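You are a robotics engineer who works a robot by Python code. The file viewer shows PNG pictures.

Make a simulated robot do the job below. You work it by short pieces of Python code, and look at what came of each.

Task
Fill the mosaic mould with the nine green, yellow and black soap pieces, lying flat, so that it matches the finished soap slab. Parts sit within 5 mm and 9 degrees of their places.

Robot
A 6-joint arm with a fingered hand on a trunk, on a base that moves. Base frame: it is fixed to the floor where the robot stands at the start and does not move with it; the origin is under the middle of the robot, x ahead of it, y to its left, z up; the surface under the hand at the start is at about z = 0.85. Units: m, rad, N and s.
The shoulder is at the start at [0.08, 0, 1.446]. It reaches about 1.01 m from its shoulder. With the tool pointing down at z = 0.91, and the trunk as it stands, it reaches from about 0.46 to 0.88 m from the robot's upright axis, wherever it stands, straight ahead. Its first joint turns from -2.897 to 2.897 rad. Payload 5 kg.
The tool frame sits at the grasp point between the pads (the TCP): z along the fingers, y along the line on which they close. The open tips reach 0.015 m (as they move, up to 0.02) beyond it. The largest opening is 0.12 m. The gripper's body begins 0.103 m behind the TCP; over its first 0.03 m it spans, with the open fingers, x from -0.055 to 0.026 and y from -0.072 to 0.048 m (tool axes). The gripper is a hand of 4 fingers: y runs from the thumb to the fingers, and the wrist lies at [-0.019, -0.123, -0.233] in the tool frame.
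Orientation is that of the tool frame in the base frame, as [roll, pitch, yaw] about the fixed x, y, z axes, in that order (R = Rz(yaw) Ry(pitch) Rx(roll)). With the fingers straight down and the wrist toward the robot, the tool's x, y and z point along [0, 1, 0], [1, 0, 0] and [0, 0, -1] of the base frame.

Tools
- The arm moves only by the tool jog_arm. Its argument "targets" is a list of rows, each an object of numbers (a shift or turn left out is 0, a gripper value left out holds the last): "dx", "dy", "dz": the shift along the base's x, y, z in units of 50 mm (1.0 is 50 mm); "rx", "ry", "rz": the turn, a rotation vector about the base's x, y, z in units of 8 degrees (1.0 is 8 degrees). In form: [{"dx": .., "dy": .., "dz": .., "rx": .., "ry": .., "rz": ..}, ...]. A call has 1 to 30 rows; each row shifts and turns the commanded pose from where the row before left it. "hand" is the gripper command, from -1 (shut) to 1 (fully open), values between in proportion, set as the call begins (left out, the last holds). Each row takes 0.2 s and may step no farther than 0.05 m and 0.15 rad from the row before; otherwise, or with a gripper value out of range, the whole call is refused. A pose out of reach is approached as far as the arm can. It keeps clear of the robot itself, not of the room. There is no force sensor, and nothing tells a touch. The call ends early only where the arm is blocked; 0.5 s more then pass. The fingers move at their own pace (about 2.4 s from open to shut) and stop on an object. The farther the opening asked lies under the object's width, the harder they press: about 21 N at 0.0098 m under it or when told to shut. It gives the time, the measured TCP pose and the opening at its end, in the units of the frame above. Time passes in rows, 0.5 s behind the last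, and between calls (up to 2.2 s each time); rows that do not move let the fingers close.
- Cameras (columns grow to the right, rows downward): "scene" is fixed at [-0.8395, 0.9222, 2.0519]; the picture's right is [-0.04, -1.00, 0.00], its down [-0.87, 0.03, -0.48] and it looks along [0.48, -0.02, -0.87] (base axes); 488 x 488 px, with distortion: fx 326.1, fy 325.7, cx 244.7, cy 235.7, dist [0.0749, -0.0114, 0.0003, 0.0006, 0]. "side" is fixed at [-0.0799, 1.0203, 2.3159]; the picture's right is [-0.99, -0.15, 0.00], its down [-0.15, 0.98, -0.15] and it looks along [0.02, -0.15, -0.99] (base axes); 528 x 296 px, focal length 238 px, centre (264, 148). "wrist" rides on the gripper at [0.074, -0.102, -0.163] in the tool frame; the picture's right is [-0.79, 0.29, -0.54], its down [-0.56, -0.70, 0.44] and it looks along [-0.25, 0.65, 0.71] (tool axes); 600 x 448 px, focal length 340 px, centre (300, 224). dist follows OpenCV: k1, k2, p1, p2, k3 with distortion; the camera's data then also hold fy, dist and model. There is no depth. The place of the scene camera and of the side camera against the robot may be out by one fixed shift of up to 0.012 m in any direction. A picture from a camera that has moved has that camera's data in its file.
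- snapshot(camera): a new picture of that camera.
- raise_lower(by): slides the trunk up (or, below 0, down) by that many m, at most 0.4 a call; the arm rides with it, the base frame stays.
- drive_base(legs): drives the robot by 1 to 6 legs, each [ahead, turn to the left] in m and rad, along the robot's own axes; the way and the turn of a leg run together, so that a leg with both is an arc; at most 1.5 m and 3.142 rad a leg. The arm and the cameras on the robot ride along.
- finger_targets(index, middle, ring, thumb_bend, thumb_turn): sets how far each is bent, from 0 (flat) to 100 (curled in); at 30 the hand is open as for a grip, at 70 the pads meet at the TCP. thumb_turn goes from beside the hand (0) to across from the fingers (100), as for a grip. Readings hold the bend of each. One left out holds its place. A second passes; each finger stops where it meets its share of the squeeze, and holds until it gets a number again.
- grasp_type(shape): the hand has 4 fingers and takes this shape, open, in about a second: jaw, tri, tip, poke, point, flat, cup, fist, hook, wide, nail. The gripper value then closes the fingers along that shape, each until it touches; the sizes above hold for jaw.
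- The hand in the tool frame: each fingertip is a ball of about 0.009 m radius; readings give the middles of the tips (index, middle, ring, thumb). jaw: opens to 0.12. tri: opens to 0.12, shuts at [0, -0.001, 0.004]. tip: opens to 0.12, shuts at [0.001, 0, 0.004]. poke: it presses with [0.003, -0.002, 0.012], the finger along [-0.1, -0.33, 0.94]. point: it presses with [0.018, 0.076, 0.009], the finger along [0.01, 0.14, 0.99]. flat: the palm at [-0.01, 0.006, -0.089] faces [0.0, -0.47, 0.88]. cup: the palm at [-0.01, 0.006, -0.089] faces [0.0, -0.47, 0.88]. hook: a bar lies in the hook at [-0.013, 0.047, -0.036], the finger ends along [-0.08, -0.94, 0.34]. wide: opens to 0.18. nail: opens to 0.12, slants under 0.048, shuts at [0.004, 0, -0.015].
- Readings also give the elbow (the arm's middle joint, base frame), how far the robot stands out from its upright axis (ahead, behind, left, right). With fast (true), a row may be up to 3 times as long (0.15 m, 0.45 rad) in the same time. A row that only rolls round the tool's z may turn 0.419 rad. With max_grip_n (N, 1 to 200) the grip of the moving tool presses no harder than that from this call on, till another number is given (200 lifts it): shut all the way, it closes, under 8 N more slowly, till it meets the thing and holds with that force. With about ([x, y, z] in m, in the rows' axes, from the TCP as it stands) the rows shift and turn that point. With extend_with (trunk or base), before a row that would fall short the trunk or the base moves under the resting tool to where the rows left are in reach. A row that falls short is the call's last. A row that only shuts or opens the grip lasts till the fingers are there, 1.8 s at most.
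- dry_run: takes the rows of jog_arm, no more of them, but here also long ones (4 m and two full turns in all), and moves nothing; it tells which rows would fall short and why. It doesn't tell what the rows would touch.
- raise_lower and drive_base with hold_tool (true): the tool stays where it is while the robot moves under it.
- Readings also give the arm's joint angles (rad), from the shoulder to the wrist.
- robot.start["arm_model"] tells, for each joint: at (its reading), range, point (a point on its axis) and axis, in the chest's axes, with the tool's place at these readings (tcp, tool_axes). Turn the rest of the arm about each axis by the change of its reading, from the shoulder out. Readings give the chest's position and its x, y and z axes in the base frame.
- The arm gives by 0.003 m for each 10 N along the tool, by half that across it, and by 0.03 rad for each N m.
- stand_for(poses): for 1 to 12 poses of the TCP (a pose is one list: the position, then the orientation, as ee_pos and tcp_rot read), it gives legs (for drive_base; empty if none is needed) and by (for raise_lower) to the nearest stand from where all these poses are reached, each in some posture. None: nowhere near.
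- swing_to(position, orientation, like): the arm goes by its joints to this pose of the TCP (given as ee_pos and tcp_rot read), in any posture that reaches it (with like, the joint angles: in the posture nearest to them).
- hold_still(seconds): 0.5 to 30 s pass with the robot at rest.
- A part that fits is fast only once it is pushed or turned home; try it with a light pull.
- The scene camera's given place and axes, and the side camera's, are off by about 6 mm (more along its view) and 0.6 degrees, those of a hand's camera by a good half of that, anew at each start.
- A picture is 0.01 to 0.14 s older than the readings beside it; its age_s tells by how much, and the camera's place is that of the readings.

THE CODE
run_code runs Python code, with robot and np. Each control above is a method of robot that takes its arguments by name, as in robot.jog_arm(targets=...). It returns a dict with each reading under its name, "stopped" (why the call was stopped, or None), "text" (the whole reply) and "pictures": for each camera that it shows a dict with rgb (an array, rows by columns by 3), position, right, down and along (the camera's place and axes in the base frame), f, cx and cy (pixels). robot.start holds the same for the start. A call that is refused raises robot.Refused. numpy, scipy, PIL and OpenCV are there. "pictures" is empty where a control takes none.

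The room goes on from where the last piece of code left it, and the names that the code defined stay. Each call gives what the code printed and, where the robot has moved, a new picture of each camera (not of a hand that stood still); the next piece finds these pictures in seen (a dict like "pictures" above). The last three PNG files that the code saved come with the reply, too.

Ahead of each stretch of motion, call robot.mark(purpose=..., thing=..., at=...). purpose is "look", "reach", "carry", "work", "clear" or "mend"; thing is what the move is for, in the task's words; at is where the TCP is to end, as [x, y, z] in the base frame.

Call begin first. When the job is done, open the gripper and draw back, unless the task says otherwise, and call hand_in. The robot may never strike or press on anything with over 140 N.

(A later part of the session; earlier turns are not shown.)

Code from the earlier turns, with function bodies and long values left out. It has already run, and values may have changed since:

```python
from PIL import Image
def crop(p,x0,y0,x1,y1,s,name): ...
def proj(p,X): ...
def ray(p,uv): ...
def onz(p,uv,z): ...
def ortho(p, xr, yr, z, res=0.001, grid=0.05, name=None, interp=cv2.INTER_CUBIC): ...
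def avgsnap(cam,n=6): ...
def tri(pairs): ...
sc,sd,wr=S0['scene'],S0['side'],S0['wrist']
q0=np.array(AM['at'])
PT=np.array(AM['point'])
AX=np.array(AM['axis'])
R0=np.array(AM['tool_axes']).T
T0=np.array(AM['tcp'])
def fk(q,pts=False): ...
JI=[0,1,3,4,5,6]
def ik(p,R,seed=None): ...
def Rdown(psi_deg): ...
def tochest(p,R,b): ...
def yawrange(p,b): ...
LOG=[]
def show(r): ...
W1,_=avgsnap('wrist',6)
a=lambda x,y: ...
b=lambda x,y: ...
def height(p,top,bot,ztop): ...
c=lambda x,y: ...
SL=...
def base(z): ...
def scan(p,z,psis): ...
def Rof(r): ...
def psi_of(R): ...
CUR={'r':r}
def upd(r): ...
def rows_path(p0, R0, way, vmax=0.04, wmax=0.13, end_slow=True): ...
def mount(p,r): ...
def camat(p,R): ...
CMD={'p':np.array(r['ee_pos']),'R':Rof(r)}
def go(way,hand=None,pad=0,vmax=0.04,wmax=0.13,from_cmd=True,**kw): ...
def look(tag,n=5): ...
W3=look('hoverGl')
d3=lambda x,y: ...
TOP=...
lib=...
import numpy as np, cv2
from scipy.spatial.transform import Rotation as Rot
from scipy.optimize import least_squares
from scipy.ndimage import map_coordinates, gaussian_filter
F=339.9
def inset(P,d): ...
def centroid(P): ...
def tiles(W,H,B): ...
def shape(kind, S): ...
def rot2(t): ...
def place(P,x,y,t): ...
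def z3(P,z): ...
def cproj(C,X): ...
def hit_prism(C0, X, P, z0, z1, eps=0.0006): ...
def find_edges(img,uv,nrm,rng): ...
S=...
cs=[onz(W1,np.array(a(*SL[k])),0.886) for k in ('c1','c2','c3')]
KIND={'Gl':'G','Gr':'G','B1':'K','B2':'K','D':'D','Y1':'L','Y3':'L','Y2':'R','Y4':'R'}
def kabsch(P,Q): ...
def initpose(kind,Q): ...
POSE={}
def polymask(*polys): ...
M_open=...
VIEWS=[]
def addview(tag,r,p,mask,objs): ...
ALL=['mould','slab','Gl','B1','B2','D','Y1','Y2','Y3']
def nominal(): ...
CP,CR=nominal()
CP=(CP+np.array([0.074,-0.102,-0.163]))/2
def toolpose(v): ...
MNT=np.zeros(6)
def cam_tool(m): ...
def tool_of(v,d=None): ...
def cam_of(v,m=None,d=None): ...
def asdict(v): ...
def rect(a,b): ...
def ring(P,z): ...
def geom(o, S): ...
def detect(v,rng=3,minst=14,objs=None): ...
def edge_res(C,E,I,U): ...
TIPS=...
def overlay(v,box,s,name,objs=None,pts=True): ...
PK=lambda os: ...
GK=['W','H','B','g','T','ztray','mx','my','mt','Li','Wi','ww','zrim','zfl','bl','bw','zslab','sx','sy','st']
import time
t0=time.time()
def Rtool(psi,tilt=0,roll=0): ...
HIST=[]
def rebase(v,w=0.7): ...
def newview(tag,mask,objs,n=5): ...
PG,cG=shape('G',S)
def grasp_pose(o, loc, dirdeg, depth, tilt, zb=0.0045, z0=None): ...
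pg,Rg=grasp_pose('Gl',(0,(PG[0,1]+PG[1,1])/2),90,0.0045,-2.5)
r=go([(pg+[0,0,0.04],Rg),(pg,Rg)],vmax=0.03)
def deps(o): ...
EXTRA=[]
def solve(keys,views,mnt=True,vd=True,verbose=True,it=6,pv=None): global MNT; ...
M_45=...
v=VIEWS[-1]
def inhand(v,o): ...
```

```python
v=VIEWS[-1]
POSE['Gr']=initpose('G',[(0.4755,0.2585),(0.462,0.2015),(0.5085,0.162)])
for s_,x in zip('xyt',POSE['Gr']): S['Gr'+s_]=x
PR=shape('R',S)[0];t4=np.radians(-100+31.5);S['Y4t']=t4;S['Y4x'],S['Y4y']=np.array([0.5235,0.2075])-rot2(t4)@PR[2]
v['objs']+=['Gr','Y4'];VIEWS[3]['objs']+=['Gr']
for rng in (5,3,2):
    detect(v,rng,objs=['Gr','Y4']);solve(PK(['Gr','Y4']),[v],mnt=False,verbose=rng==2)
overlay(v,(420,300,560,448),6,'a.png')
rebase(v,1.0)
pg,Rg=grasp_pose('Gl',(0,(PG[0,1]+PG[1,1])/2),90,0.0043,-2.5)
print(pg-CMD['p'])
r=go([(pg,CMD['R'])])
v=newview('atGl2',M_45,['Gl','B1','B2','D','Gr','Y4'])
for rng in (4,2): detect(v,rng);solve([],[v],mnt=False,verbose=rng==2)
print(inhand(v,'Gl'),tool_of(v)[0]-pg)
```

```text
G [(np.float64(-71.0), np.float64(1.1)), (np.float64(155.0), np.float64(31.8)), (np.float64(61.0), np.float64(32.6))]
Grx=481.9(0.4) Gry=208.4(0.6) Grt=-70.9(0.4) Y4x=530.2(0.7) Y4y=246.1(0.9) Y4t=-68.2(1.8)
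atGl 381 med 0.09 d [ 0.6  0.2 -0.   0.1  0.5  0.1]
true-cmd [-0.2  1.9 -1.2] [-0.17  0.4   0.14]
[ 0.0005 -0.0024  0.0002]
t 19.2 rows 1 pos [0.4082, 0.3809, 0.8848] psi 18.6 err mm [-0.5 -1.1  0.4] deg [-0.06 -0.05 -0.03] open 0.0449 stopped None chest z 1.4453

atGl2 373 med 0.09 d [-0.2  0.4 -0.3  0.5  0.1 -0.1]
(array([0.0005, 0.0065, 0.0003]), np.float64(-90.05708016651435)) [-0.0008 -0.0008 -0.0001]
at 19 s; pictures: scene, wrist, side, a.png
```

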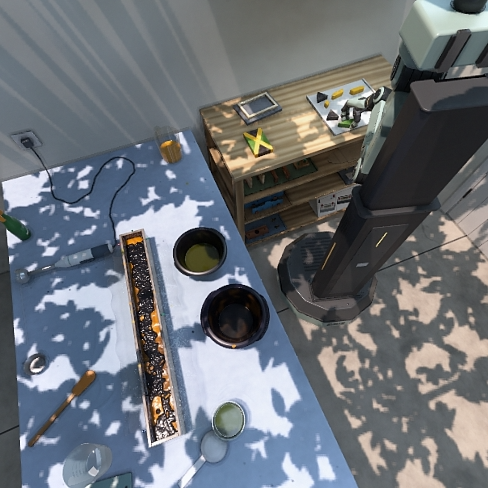

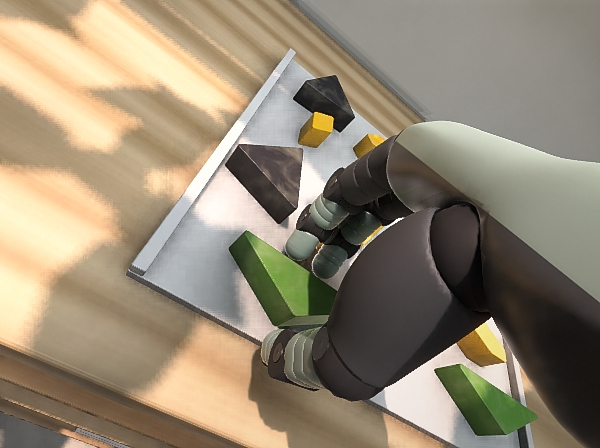

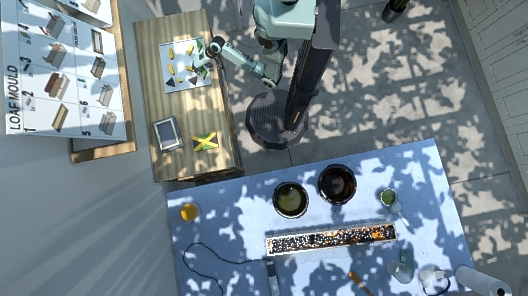

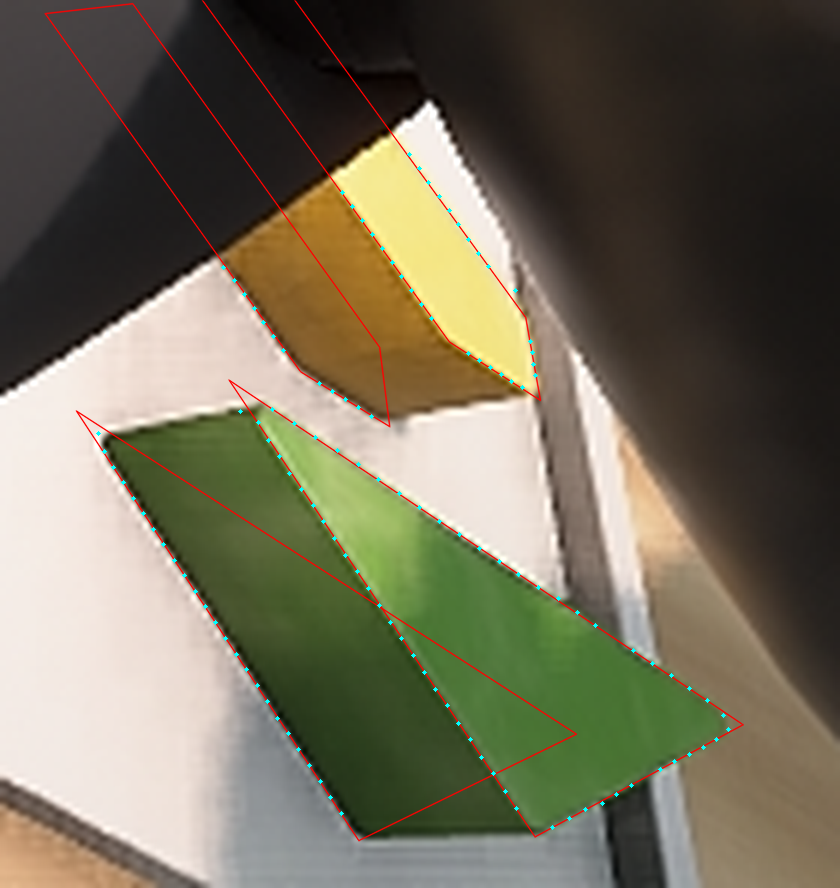

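```python
def grip(hand,n=None):
    kw={} if n is None else {'max_grip_n':n}
    r=upd(robot.jog_arm(targets=[{}],hand=float(hand),**kw))
    print('t',r['time_s'],'pos',r['ee_pos'],'open',r['opening'],'bend',r['bend'],'tips',r['fingertips'],'stopped',r['stopped']);return r
r=grip(-1,8);print(r['text'])
M_31=polymask([(262,335),(275,312),(298,310),(324,312),(330,296),(305,294),(296,275),(276,270),(275,246),(290,215),(318,190),(324,172),(340,162),(395,128),(420,116),(460,119),(600,160),(600,448),(560,448),(535,400),(490,322),(455,342),(378,398),(360,405),(330,398),(285,380),(264,365)])
v=newview('gripGl',M_31,['Gl','B1','B2','D','Gr','Y4'])
for rng in (4,2): detect(v,rng,objs=['B1','B2','D','Gr','Y4']);solve([],[v],mnt=False,verbose=rng==2)
overlay(v,(200,180,400,400),5,'a.png')
```

```text
t 20.5 pos [0.4081, 0.381, 0.8851] open 0.0268 bend [61.0, 62.0, 96.0, 60.0, 100.0] tips [[0.0105, 0.022, 0.0052], [-0.0116, 0.0217, 0.0047], [-0.0325, -0.0078, -0.0677], [0.0001, -0.0244, 0.0034]] stopped None
time_s: 20.5
ee_pos: [0.4081, 0.381, 0.8851]
tcp_rot: [3.105, 0.002, 1.895]
opening: 0.0268
shape: tri
bend: [61.0, 62.0, 96.0, 60.0, 100.0]
fingertips: [[0.0105, 0.022, 0.0052], [-0.0116, 0.0217, 0.0047], [-0.0325, -0.0078, -0.0677], [0.0001, -0.0244, 0.0034]]
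joint angles: [0.401, -0.12, 0.0, 2.028, 0.396, -1.349, -0.621]
elbow: [-0.0257, 0.4271, 1.0389]
joints allow a turn about the tool's z of: [1.92, -1.222]
trunk travel left (down, up): [-0.725, 0.115]
robot x, y, heading: [-0.098, 0.4156, 0.077]
stands out: [0.571, 0.296, 0.338, 0.338]
chest position: [-0.0959, 0.4181, 1.4453]
chest axes: [[0.9969, 0.0786, 0.0001], [-0.0786, 0.9969, 0.0], [0.0, 0.0, 1.0]]

gripGl 310 med 0.10 d [-0.1  0.4 -0.3  0.3  0.1  0.1]
at 21 s; pictures: scene, wrist, side, a.png
```

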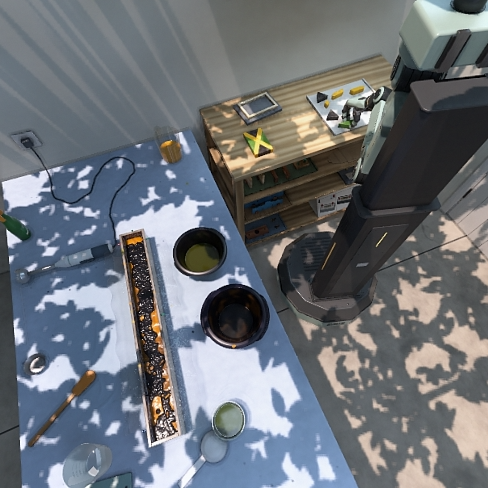

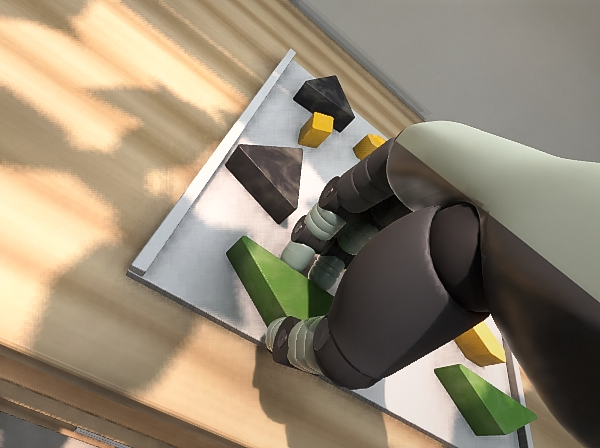

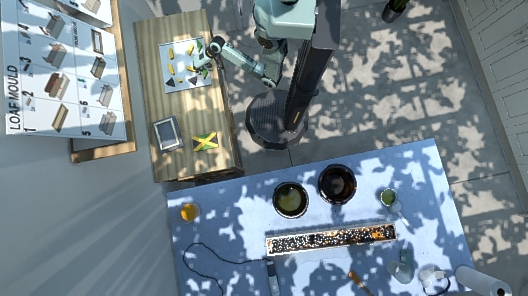

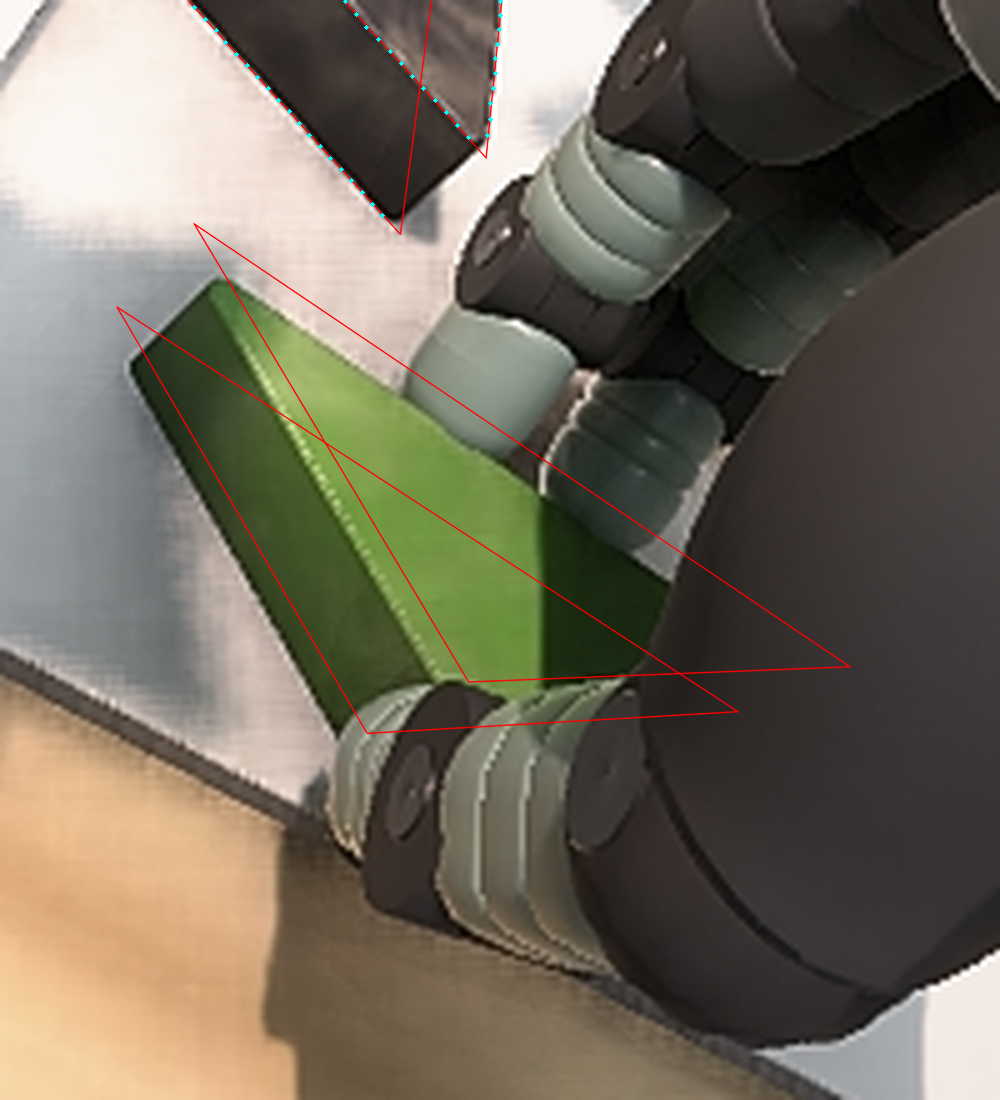

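```python
def held_from_world(v,o):
    p,R=tool_of(v);z0=S['zfl'] if o[-1] in 'mn' else S['ztray']
    return R.T@(np.array([S[o+'x'],S[o+'y'],z0+S['T']])-p),R.T@Rot.from_euler('z',S[o+'t']).as_matrix()
def held_edges(kind,H):
    P=shape(kind,S)[0];return np.concatenate([ring(P,0),ring(P,-S['T'])])@H[1].T+H[0]
def fit_held(v,kind,H0,prior=(0.003,0.003,0.001,2,2,4),rngs=(8,5,3,2),minst=10,skip=()):
    C=cam_tool(MNT);P=shape(kind,S)[0];x=np.zeros(6);sg=np.r_[prior[:3],np.radians(prior[3:])]
    mk=lambda x:(H0[0]+H0[1]@x[:3],H0[1]@Rot.from_rotvec(x[3:]).as_matrix())
    for rng in rngs:
        H=mk(x);E=held_edges(kind,H);Cl=H[1].T@(C[0]-H[0]);I=[];U=[]
        for i,(A,B) in enumerate(E):
            if i in skip: continue
            ua,ub=cproj(C,A),cproj(C,B);L=np.linalg.norm(ub-ua);L3=np.linalg.norm(B-A)
            j=i%len(P);e0=P[j]-P[j-1];e1=P[(j+1)%len(P)]-P[j];e2=P[(j+2)%len(P)]-P[(j+1)%len(P)]
            sharp=lambda a_,b_:0.009 if a_@b_/np.linalg.norm(a_)/np.linalg.norm(b_)<-0.7 else 0.003
            f=np.linspace(sharp(e0,e1)/L3,1-sharp(e1,e2)/L3,int(np.clip(L/2.5,2,30)));X=A+f[:,None]*(B-A);uv=cproj(C,X)
            ok=v['mask'][np.clip(uv[:,1],0,447).astype(int),np.clip(uv[:,0],0,599).astype(int)]==0
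            ok&=~hit_prism(Cl,(X-H[0])@H[1],P,-S['T'],0,eps=0.0003)
            t=(ub-ua)/L;n=np.array([-t[1],t[0]])
            if i>=len(P): ok&=np.abs((cproj(C,X+S['T']*H[1][:,2])-uv)@n)>3.5
            if not ok.any(): continue
            u2,st=find_edges(v['img'],uv[ok],np.tile(n,(ok.sum(),1)),rng)
            for u,s in zip(u2,st):
                if s>minst: I.append(i);U.append(u)
        I=np.array(I);U=np.array(U)
        def f(y):
            e=edge_res(C,held_edges(kind,mk(y*sg)),I,U)/(0.3*rng)
            return np.r_[np.sign(e)*np.sqrt(np.log1p(e*e))*0.3*rng,y]
        s=least_squares(f,x/sg);x=s.x*sg
    H=mk(x);sd_=np.sqrt(np.diag(np.linalg.inv(s.jac.T@s.jac)))*sg
    e=edge_res(C,held_edges(kind,H),I,U);v['held']=(kind,H,I,U)
    print('held: change mm',np.round(x[:3]*1000,1),'deg',np.round(np.degrees(x[3:]),1),'sd',np.round(np.r_[sd_[:3]*1000,np.degrees(sd_[3:])],1),'in tool',np.round(H[0]*1000,1),'edges',np.bincount(I),'med %.2f'%np.median(np.abs(e)))
    return H
_ov=overlay
def overlay(v,box,s,name,objs=None,pts=True):
    _ov(v,box,s,name,objs,pts)
    if 'held' in v:
        kind,H,I,U=v['held'];im=np.array(Image.open(name));C=cam_tool(MNT)
        for A,B in held_edges(kind,H):
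            u=((cproj(C,np.array([A,B]))-box[:2])*s*16-8).round().astype(int).tolist();cv2.line(im,tuple(u[0]),tuple(u[1]),(255,0,255),1,cv2.LINE_AA,4)
        if pts:
            for u in U: cv2.circle(im,tuple(((u-box[:2])*s).astype(int).tolist()),2,(0,0,255),-1)
        Image.fromarray(im).save(name)
v=VIEWS[-1];H0=held_from_world(v,'Gl');v['objs'].remove('Gl')
v['mask']=M_31=polymask([(263,335),(275,314),(298,312),(324,311),(331,296),(305,279),(298,274),(278,262),(279,246),(290,215),(318,190),(324,172),(340,162),(395,128),(420,116),(460,119),(600,160),(600,448),(560,448),(535,400),(490,322),(455,342),(378,398),(360,405),(330,398),(285,380),(264,365)])
H0=(H0[0]+np.array([0,-0.004,0]),H0[1])
H=fit_held(v,'G',H0)
overlay(v,(200,180,400,400),5,'a.png')
def slot(kind,flip,du=0,dv=0):
    c_=shape(kind,S)[1]+[du,dv];t=S['mt']+(np.pi if flip else 0)
    return np.r_[np.array([S['mx'],S['my']])+rot2(t)@c_,t]
def tool_for(H,x,y,t,zbot):
    Rp=Rot.from_euler('z',t).as_matrix();R=Rp@H[1].T
    return np.array([x,y,zbot+S['T']])-R@H[0],R
print('wall gaps',(S['Li']-S['W'])/2+S['g'],(S['Wi']-S['H'])/2+S['g'])
pp,Rp=tool_for(H,*slot('G',0),S['zrim']+0.012);print(pp,psi_of(Rp),Rot.from_matrix(Rp).as_euler('xyz',degrees=True))
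```

```text
held: change mm [-0.2 -0.3 -0. ] deg [ 0.   0.1 -0.7] sd [0.5 0.8 1.  1.1 1.5 1.3] in tool [0.7 2.2 0.7] edges [ 0  8 28  0  0 29] med 0.05
wall gaps 0.0020148568154489156 0.001583257156006244
[0.5883 0.834  0.9196] 29.16165742626321 [177.924    0.2252 119.1535]
at 21 s; pictures: a.png
```

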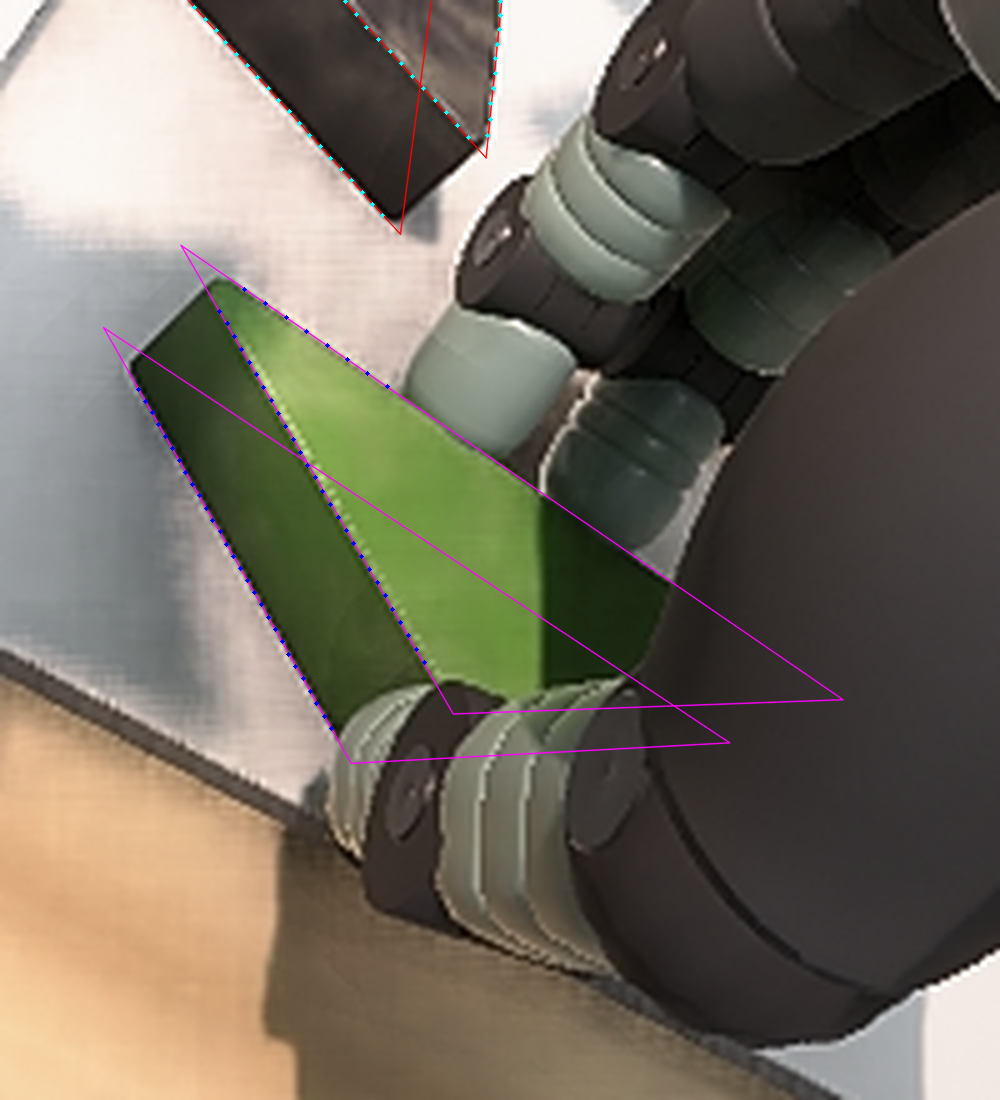

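```python
def arc(p0,R0,p1,R1,up=0.028,down=0.012,h0=0.06,h1=0.06,dpsi=None,n=24,r0=0.05,r1=0.92):
    p0=np.array(p0,float);p1=np.array(p1,float);Z=np.array([0,0,1.]);A=p0+up*Z;B=p1+down*Z
    a0,a1=psi_of(R0),psi_of(R1)
    if dpsi is None: dpsi=(a1-a0+180)%360-180
    Rz=lambda d:Rot.from_euler('z',d,degrees=True).as_matrix()
    rv=Rot.from_matrix(R0.T@Rz(-dpsi)@R1).as_rotvec()
    way=[(A,R0)] if up>0 else []
    for t in np.linspace(0,1,n+1)[1:]:
        p=(1-t)**3*A+3*(1-t)**2*t*(A+h0*Z)+3*(1-t)*t*t*(B+h1*Z)+t**3*B
        f=np.clip((t-r0)/(r1-r0),0,1);f=0.5*f+0.5*f*f*(3-2*f)
        way.append((p,Rz(dpsi*f)@R0@Rot.from_rotvec(rv*f).as_matrix()))
    if down>0: way.append((p1,R1))
    return way
def check(way,**kw):
    rows=rows_path(CMD['p'],CMD['R'],way,**kw);t=robot.dry_run(targets=rows)['text'];print(len(rows),t.split('\n')[0] if 'every row' in t else t);return 'every row' in t
pp,Rp=tool_for(H,*slot('G',0,0,-0.001),S['zrim']+0.010)
way=arc(CMD['p'],CMD['R'],pp,Rp)
if check(way):
    robot.mark(purpose='carry',thing='green soap piece',at=(pp-[0,0,0.02]).tolist())
    r=go(way);print(r['fingertips'])
    v=newview('overFar',M_31,['mould'])
    H=fit_held(v,'G',H,prior=(0.001,0.001,0.001,2,2,2),rngs=(3,2))
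    overlay(v,(100,120,520,448),3,'a.png',pts=False)
```

```text
15 every row is in reach
t 24.6 rows 15 pos [0.5874, 0.8293, 0.9196] psi 28.8 err mm [ 0.  -4.3  2. ] deg [ 0.16 -0.06 -0.38] open 0.0256 stopped None chest z 1.4453
[[0.0107, 0.0213, 0.0053], [-0.0117, 0.0207, 0.0057], [-0.033, -0.0062, -0.0766], [-0.0003, -0.0254, 0.0029]]
held: change mm [ 0.3 -0.1  0.1] deg [-2.2  1.   0.1] sd [0.5 0.7 0.8 1.  1.4 1.2] in tool [0.4 2.1 0.6] edges [ 0  6 23  0  0 29] med 0.26
at 25 s; pictures: scene, wrist, side, a.png
```

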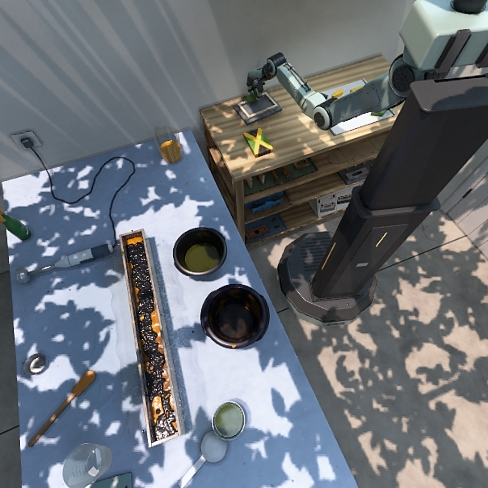

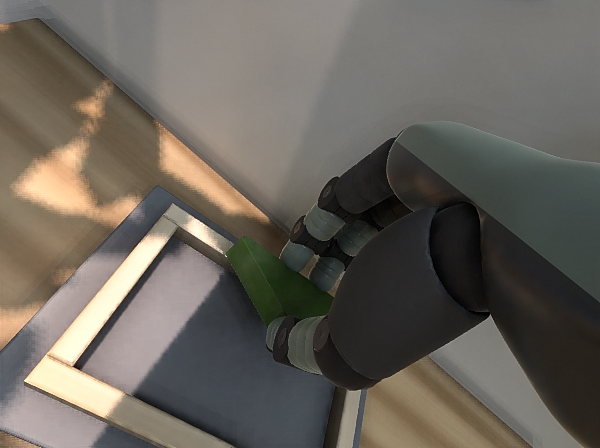

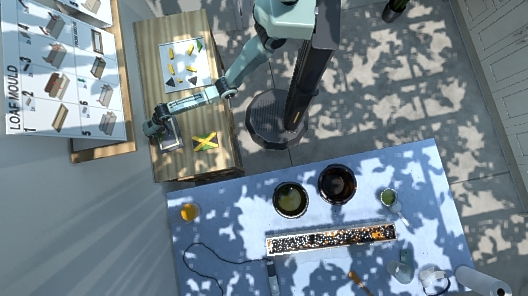

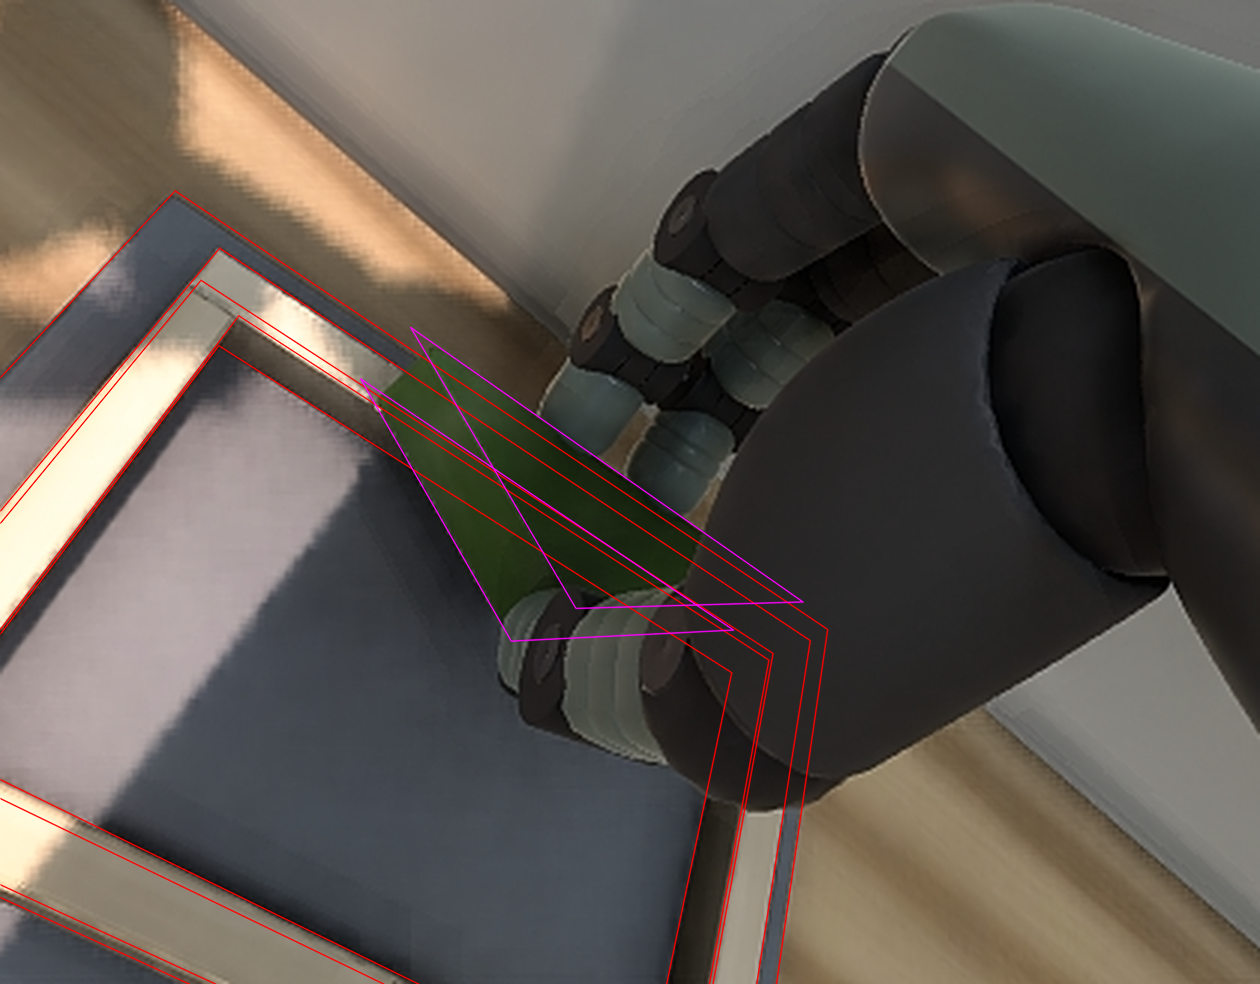

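```python
def mask_held(v,kind,H,grow=3):
    uv=cproj(cam_tool(MNT),held_edges(kind,H).reshape(-1,3));m=np.zeros((448,600),np.uint8)
    cv2.fillConvexPoly(m,cv2.convexHull(uv.round().astype(np.int32)),1)
    return np.maximum(v['mask'],cv2.dilate(m,np.ones((2*grow+1,)*2,np.uint8)))
def detect_around(v,kind,H,rng,**kw):
    m=v['mask'];v['mask']=mask_held(v,kind,H);detect(v,rng,**kw);v['mask']=m
def rel(v,H,kind,flip,quiet=False):
    p,R=tool_of(v);top=p+R@H[0];Rp=R@H[1];bot=top-S['T']*Rp[:,2];x,y,t=slot(kind,flip)
    Rm=rot2(S['mt']);eb=Rm.T@(bot[:2]-[x,y]);et=Rm.T@(top[:2]-[x,y]);yaw=(np.arctan2(Rp[1,0],Rp[0,0])-t+np.pi)%(2*np.pi)-np.pi
    tips=p+np.array(v['r']['fingertips'])@R.T
    if not quiet: print('piece off its place (u,v) foot',np.round(eb*1000,1),'top',np.round(et*1000,1),'yaw %.1f'%np.degrees(yaw),'foot over floor %.1f'%((bot[2]-S['zfl'])*1000),'tip middles over floor',np.round((tips[:,2]-S['zfl'])*1000,1))
    return eb,yaw,bot[2]-S['zfl']
def bright(v,box,s,name,gam=0.55):
    x0,y0,x1,y1=box;im=(255*(v['p']['rgb'][y0:y1,x0:x1]/255.)**gam).astype(np.uint8)
    Image.fromarray(im).resize(((x1-x0)*s,(y1-y0)*s),Image.LANCZOS).save(name)
v=VIEWS[-1]
TRAY=['Gl','B1','B2','D','Y1','Y2','Y3','Gr','Y4']
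for rng in (3,2):
    detect_around(v,'G',H,rng);solve(GK+PK(TRAY),VIEWS,verbose=rng==2)
print(tool_of(v)[0],v['r']['ee_pos'],v['p']['position']-Rof(v['r'])@CP,CMD['p'])
Hg=fit_held(VIEWS[-2],'G',VIEWS[-2]['held'][1],rngs=(3,2))
H=fit_held(v,'G',Hg,prior=(0.001,0.001,0.001,3,3,2),rngs=(3,2),minst=5)
rel(v,H,'G',0)
overlay(v,(0,160,400,448),3,'a.png');bright(v,(200,200,360,380),6,'b.png')
```

```text
W=147.3(1.6) H=90.3(1.0) B=21.5(0.3) g=0.3(0.2) T=22.8(0.1) ztray=861.4(1.4) mx=559.5(1.2) my=819.3(0.6) mt=-61.6(0.1) Li=151.1(0.4) Wi=93.0(0.3) ww=11.8(0.1) zrim=884.1(1.4) zfl=869.7(1.4) bl=209.3(0.5) bw=149.8(0.5) zslab=882.2(4.4) sx=317.1(1.7) sy=825.9(2.2) st=20.7(0.1) Glx=414.1(1.1) Gly=383.5(0.6) Glt=-71.5(0.2) B1x=608.2(1.2) B1y=487.6(0.6) B1t=-152.8(0.3) B2x=470.2(1.1) B2y=451.9(0.5) B2t=-57.3(0.2) Dx=555.6(1.2) Dy=465.1(0.6) Dt=178.3(0.9) Y1x=647.9(1.2) Y1y=294.2(0.8) Y1t=-99.8(0.5) Y2x=625.3(1.2) Y2y=399.2(0.6) Y2t=152.3(0.4) Y3x=500.0(1.2) Y3y=376.8(0.6) Y3t=141.3(0.7) Grx=482.2(1.1) Gry=208.1(0.8) Grt=-70.9(0.2) Y4x=530.5(1.2) Y4y=245.9(0.9) Y4t=-68.2(1.1)
mount mm [0.5991 1.2453 2.0435] deg [ 0.444   0.0017 -0.1453] sd [0.7 1.  1.3 0.4 0.4 0.4] tips [[-0.2, 0.2], [0.1, -0.2]]
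atGl2 373 med 0.09 d [-0.1  0.3 -0.2  0.3  0.1 -0. ]
gripGl 310 med 0.09 d [-0.1  0.2 -0.1  0.1  0.1  0.2]
overFar 124 med 0.14 d [ 0.2 -0.   0.   0.2 -0.2 -0.1]
[0.5879 0.8293 0.9198] [0.5874, 0.8293, 0.9196] [0.5882 0.8289 0.92  ] [0.5874 0.8336 0.9176]
held: change mm [ 0.2 -0.   0. ] deg [ 0. -0. -0.] sd [0.5 0.8 1.  1.1 1.5 1.3] in tool [0.5 2.2 0.7] edges [ 0  8 28  0  0 29] med 0.04
held: change mm [ 0.4 -0.1  0. ] deg [-2.4  0.9 -0.1] sd [0.5 0.6 0.8 1.2 1.7 1.4] in tool [0.2 2.1 0.7] edges [ 0  8 28  0  0 29] med 0.25
piece off its place (u,v) foot [ 4.2 -3.3] top [ 4.5 -2.4] yaw -0.5 foot over floor 26.7 tip middles over floor [ 45.6  45.2 126.4  46.2]
at 25 s; pictures: a.png, b.png
```

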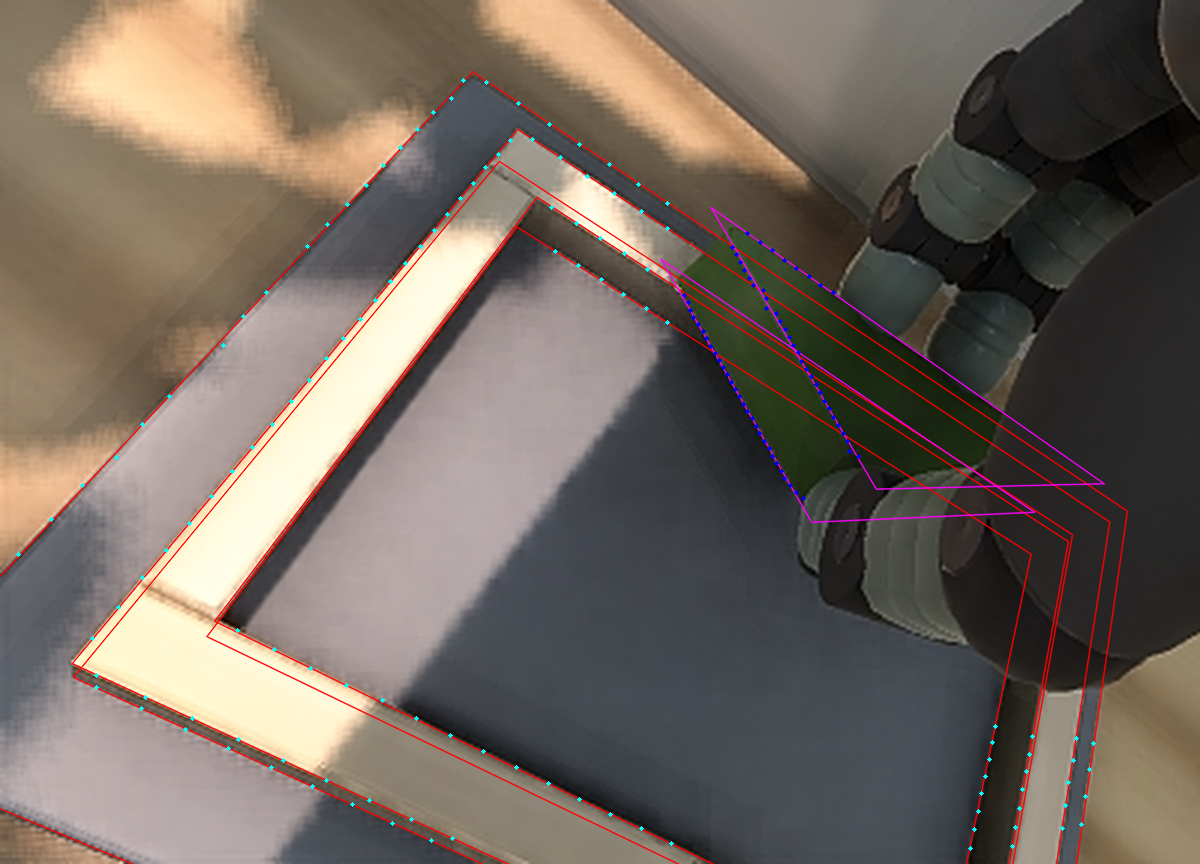

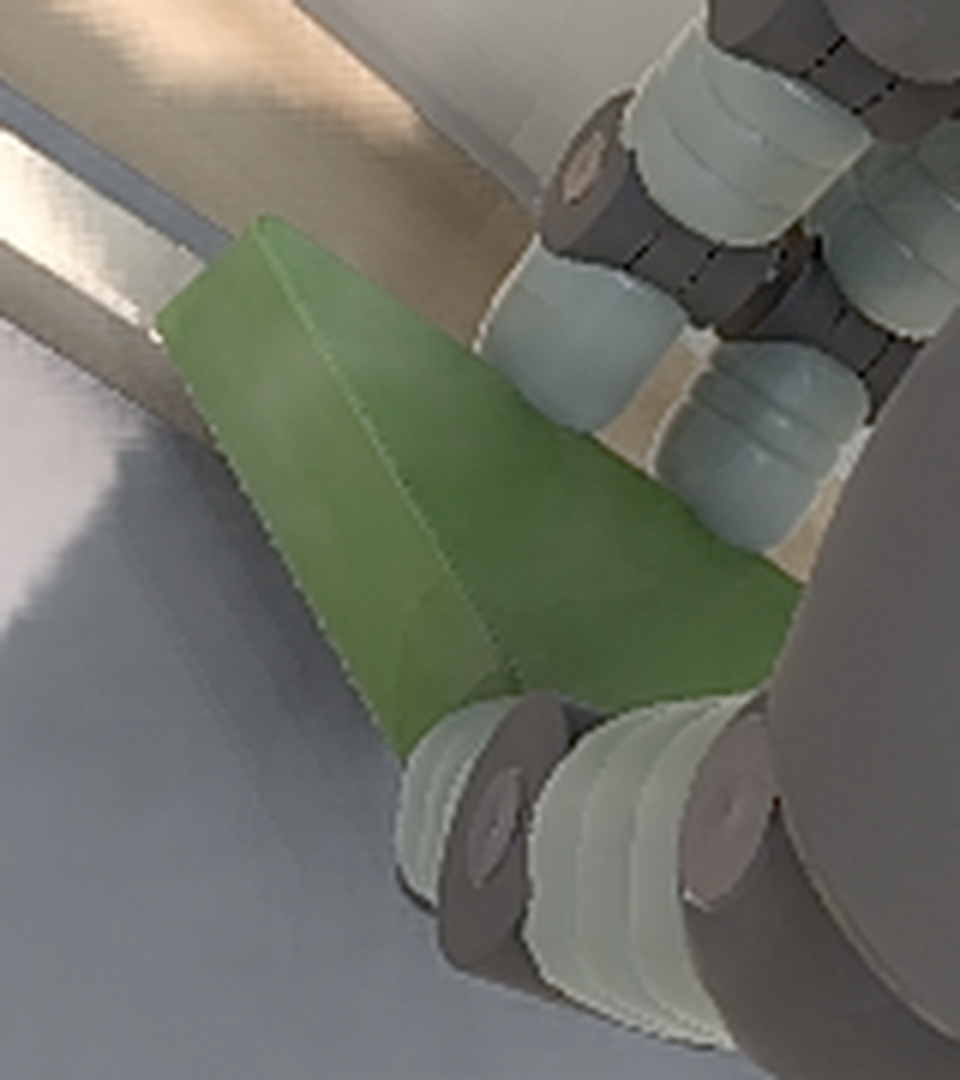

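```python
BZ=1.4453;BASE=lambda z=None:(-0.0959,0.4181,np.degrees(np.arctan2(0.0785,0.9969)),BZ if z is None else z)
def jac(q):
    R=np.eye(3);t=np.zeros(3);ax=[];pt=[]
    for i in range(7):
        if i==2: continue
        u=AX[i]/np.linalg.norm(AX[i]);ax.append(R@u);pt.append(R@PT[i]+t)
        Ri=Rot.from_rotvec(u*(q[i]-q0[i])).as_matrix();t=t+R@(PT[i]-Ri@PT[i]);R=R@Ri
    p=R@T0+t;return p,R@R0,np.array([np.r_[np.cross(a_,p-b_),a_] for a_,b_ in zip(ax,pt)]).T
def ikf(p,R,q,z=None):
    pc,Rc=tochest(p,R,BASE(z));q=q.copy()
    for _ in range(30):
        a_,b_,J=jac(q);e=np.r_[pc-a_,Rot.from_matrix(Rc@b_.T).as_rotvec()]
        if np.abs(e).max()<1e-6:break
        d=np.linalg.solve(J.T@J+1e-6*np.eye(6),J.T@e);q[JI]+=d*min(1,0.3/np.abs(d).max())
    return q
def jworld(q):
    J=jac(q)[2];Rz=Rot.from_euler('z',BASE()[2],degrees=True).as_matrix();return np.r_[Rz@J[:3],Rz@J[3:]]
def apply_rows(p,R,rows):
    out=[]
    for w in rows:
        p=p+0.05*np.array([w.get(k,0) for k in ('dx','dy','dz')]);R=Rot.from_rotvec(np.radians(8)*np.array([w.get(k,0) for k in ('rx','ry','rz')])).as_matrix()@R;out.append((p,R))
    return out
# rebuild the raw commands so far
Rv=lambda x:Rot.from_rotvec(x).as_matrix()
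RAW={'p':np.array([0.5122,0.793,1.0968]),'R':Rot.from_euler('xyz',[-3.141,0.0,1.649]).as_matrix()}
QS=[ikf(RAW['p'],RAW['R'],q0)];MARK={}
def record(rows):
    for p,R in apply_rows(RAW['p'],RAW['R'],rows): QS.append(ikf(p,R,QS[-1]));RAW['p'],RAW['R']=p,R
def markv(v): v['raw']=(len(QS)-1,RAW['p'].copy(),RAW['R'].copy())
vv={v['tag']:v for v in VIEWS}
record(rows_path(RAW['p'],RAW['R'],[((0.405,0.385,1.03),Rdown(10))]));markv(vv['hoverGl'])
pa=np.array([0.405,0.385,1.03])+0.8*HIST[0][1];Ra=Rv(0.8*HIST[0][2])@Rdown(10);pg1=np.array([0.4085,0.3825,0.8854]);Rg1=Rtool(18.465,-2.5)
record(rows_path(pa,Ra,[(pg1+[0,0,0.04],Rg1),(pg1,Rg1)],0.03));markv(vv['atGl'])
pb=pg1+HIST[1][1];Rb=Rv(HIST[1][2])@Rg1
record(rows_path(pb,Rb,[(pg,Rb)]));markv(vv['atGl2']);markv(vv['gripGl'])
record(rows_path(pg,Rb,way));markv(vv['overFar'])
def play(Q,b,s=None):
    s=np.zeros(6) if s is None else s.copy();out=[s.copy()]
    for i in range(1,len(Q)):
        s=np.clip(s-(Q[i]-Q[i-1])[JI],-b,b);out.append(s.copy())
    return np.array(out)
PB={'b':np.full(6,0.002),'c':np.zeros(6),'g':np.zeros(6)}
def perr(q,s,c,g): J=jworld(q);return J@(s+g)+c
def fitplay(verbose=True):
    vs=[v for v in VIEWS if 'raw' in v and not v.get('touch')];Js=[jworld(QS[v['raw'][0]]) for v in vs]
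    E=[np.r_[tool_of(v)[0]-v['raw'][1],Rot.from_matrix(tool_of(v)[1]@v['raw'][2].T).as_rotvec()] for v in vs]
    sg=np.array([.0005]*3+[.0012]*3)
    def f(x):
        x=x*1e-3;s=play(QS,np.abs(x[:6]))
        return np.concatenate([(J@(s[v['raw'][0]]+x[12:])+x[6:12]-e)/sg for v,J,e in zip(vs,Js,E)]+[(x[:6]-0.002)/0.003,x[6:12]/0.002,x[12:]/0.002])
    s=least_squares(f,np.r_[PB['b'],PB['c'],PB['g']]*1e3,loss='soft_l1');x=s.x*1e-3;PB.update(b=np.abs(x[:6]),c=x[6:12],g=x[12:])
    if verbose:
        print('play',np.round(x*1000,1))
        for v,e,rr in list(zip(vs,E,s.fun[:6*len(vs)].reshape(-1,6)*sg))[-6:]: print(v['tag'],np.round(e*1000,1),'resid',np.round(rr*1000,1))
fitplay()
for v in VIEWS:
    if 'raw' in v: print(v['tag'],np.round((np.array(v['r']['joint angles'])-QS[v['raw'][0]])[JI]*1000,1),np.round(play(QS,PB['b'])[v['raw'][0]]*1000,1))
```

```text
play [ 5.   1.1  0.   3.6  2.2  2.2 -0.2  0.4 -0.2  1.5  0.2  1.  -1.1  1.3 -0.8 -1.1 -0.1  0.3]
hoverGl [ 0.7  1.   0.4  2.2 -5.1  2.2] resid [-0.2  0.7 -0.2 -2.6  6.4 -0.2]
atGl [ 0.6  2.7 -0.9 -0.9  3.3  4.4] resid [-0.1 -0.9  0.8 -0.4 -0.6  0. ]
atGl2 [-0.2  1.8 -1.  -1.4  2.4  3.3] resid [ 0.2  0.1  0.3  0.3 -0.5  0. ]
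gripGl [-0.2  1.9 -0.6 -2.1  2.5  3.5] resid [ 0.2 -0.  -0.1  1.  -0.6 -0.2]
overFar [ 1.1 -1.5  1.1  1.7  2.2 -1.1] resid [-0.  -0.  -1.  -0.1  0.3  0. ]
hoverGl [-3.4 -1.5 -1.4  1.6  8.3  2.4] [-5.   1.1  0.  -3.6 -1.5  2.2]
atGl [-10.1   2.   -6.1  -6.8   3.3   6.6] [-5.   1.1  0.  -3.6 -2.2  2.2]
atGl2 [-8.8  1.  -3.8 -5.2  5.4  5.2] [-5.  -1.1  0.  -3.6  1.   2.2]
gripGl [-8.8  1.  -3.8 -7.2  3.4  5.2] [-5.  -1.1  0.  -3.6  1.   2.2]
overFar [ 4.4  4.3 -4.   3.8 -0.3 -2.1] [ 5.   0.   0.   3.6 -2.2 -2.2]
at 25 s; pictures: none, as the robot has not moved
```

```python
def poses_path(p0,R0,way,vmax=0.04,wmax=0.13): return apply_rows(np.array(p0,float),R0,rows_path(p0,R0,way,vmax,wmax))
def true_now(v=None):
    s=play(QS,PB['b'])[-1];e=perr(QS[-1],s,PB['c'],PB['g']);p,R=RAW['p']+e[:3],Rv(e[3:])@RAW['R']
    if v is None: return p,R,np.zeros(6)
    pt,Rt=tool_of(v);return pt,Rt,np.r_[pt-p,Rot.from_matrix(Rt@R.T).as_rotvec()]
def plan(segs,v=None,keep=1.0):
    # segs: list of (way,vmax); poses are true poses. keep: share of the present residual that is taken to last
    p,R,res=true_now(v);PS=[];pp_,RR_=p,R
    for way_,vm in segs:
        PS+=poses_path(pp_,RR_,way_,vm);pp_,RR_=PS[-1]
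    s=play(QS,PB['b'])[-1];q=ikf(p,R,QS[-1]);rows=[];rp,rR=RAW['p'],RAW['R'];n=len(PS)
    for i,(p,R) in enumerate(PS):
        q2=ikf(p,R,q);s=np.clip(s-8*(q2-q)[JI],-PB['b'],PB['b']);q=q2
        e=perr(q,s,PB['c'],PB['g'])+res*(1+(keep-1)*(i+1)/n);p2,R2=p-e[:3],Rv(-e[3:])@R
        d=(p2-rp)/0.05;t=np.degrees(Rot.from_matrix(R2@rR.T).as_rotvec())/8;rp,rR=p2,R2
        rows.append({k:float(x) for k,x in zip(('dx','dy','dz','rx','ry','rz'),np.r_[d,t])})
    return rows,PS[-1]
def run(rows,goal,hand=None,**kw):
    if hand is not None: kw['hand']=float(hand)
    r=upd(robot.jog_arm(targets=rows,**kw));record(rows);CUR['goal']=goal
    print('t',r['time_s'],'rows',len(rows),'pos',r['ee_pos'],'psi %.1f'%psi_of(Rof(r)),'err',np.round((np.array(r['ee_pos'])-goal[0])*1000,1),'open',r['opening'],'stopped',r['stopped'],'chest z',r['chest position'][2])
    return r
def dry(rows):
    t=robot.dry_run(targets=rows)['text'];ok='every row is in reach' in t;print(len(rows),'rows ok' if ok else t);return ok
_nv=newview
def newview(tag,mask,objs,n=5):
    v=_nv(tag,mask,objs,n);markv(v);return v
v=VIEWS[-1]
H=fit_held(v,'G',Hg,prior=(0.001,0.001,0.001,0.5,0.5,2),rngs=(3,2),minst=5,skip=(2,));rel(v,H,'G',0)
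zf=S['zfl']
p1,R1=tool_for(H,*slot('G',0,0,-0.0012),zf+0.018);p2,_=tool_for(H,*slot('G',0,0,-0.0010),zf+0.008);p3,_=tool_for(H,*slot('G',0,0,0.001),zf+0.0052)
rows,goal=plan([([(p1,R1)],0.02),([(p2,R1)],0.02),([(p3,R1)],0.02)],v)
print(np.array([[w[k] for k in ('dx','dy','dz')] for w in rows])*50)
r=run(rows,goal)
v=newview('inFar',M_31,['mould'])
H=fit_held(v,'G',H,prior=(0.001,0.001,0.001,1,1,2),rngs=(3,2),minst=5,skip=(2,))
for rng in (3,2): detect_around(v,'G',H,rng);solve([],[v],mnt=False,verbose=rng==2)
rel(v,H,'G',0);bright(v,(140,170,380,400),5,'a.png')
```

```text
held: change mm [-0.5 -0.2 -0.1] deg [-0.   0.1 -0.3] sd [0.5 0.7 0.8 0.5 0.5 0.6] in tool [1.  2.  0.8] edges [ 0  8  0  0  0 30] med 0.13
piece off its place (u,v) foot [ 3.6 -2.5] top [ 3.7 -2.5] yaw -0.7 foot over floor 26.5 tip middles over floor [ 45.6  45.2 126.4  46.2]
[[ -1.0338   5.4795  -7.677 ]
 [  0.4469  -1.8272 -11.258 ]
 [  3.4782   0.0731  -1.557 ]]
t 25.7 rows 3 pos [0.5906, 0.8333, 0.8979] psi 29.5 err [ 1.3 -0.9 -0.6] open 0.0256 stopped None chest z 1.4453
held: change mm [-1.3  0.6  0.5] deg [-0.5  0.7 -0.3] sd [0.7 0.7 0.8 0.9 0.9 0.8] in tool [2.3 2.6 0.3] edges [ 0  8  0  0  0 29] med 0.16

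inFar 117 med 0.17 d [ 0.   0.6 -0.4  0.6 -0.2 -0.2]
piece off its place (u,v) foot [-0.3  1.8] top [-0.   1.9] yaw -0.4 foot over floor 5.4 tip middles over floor [ 24.   23.6 104.9  24.6]
at 26 s; pictures: scene, wrist, side, a.png
```

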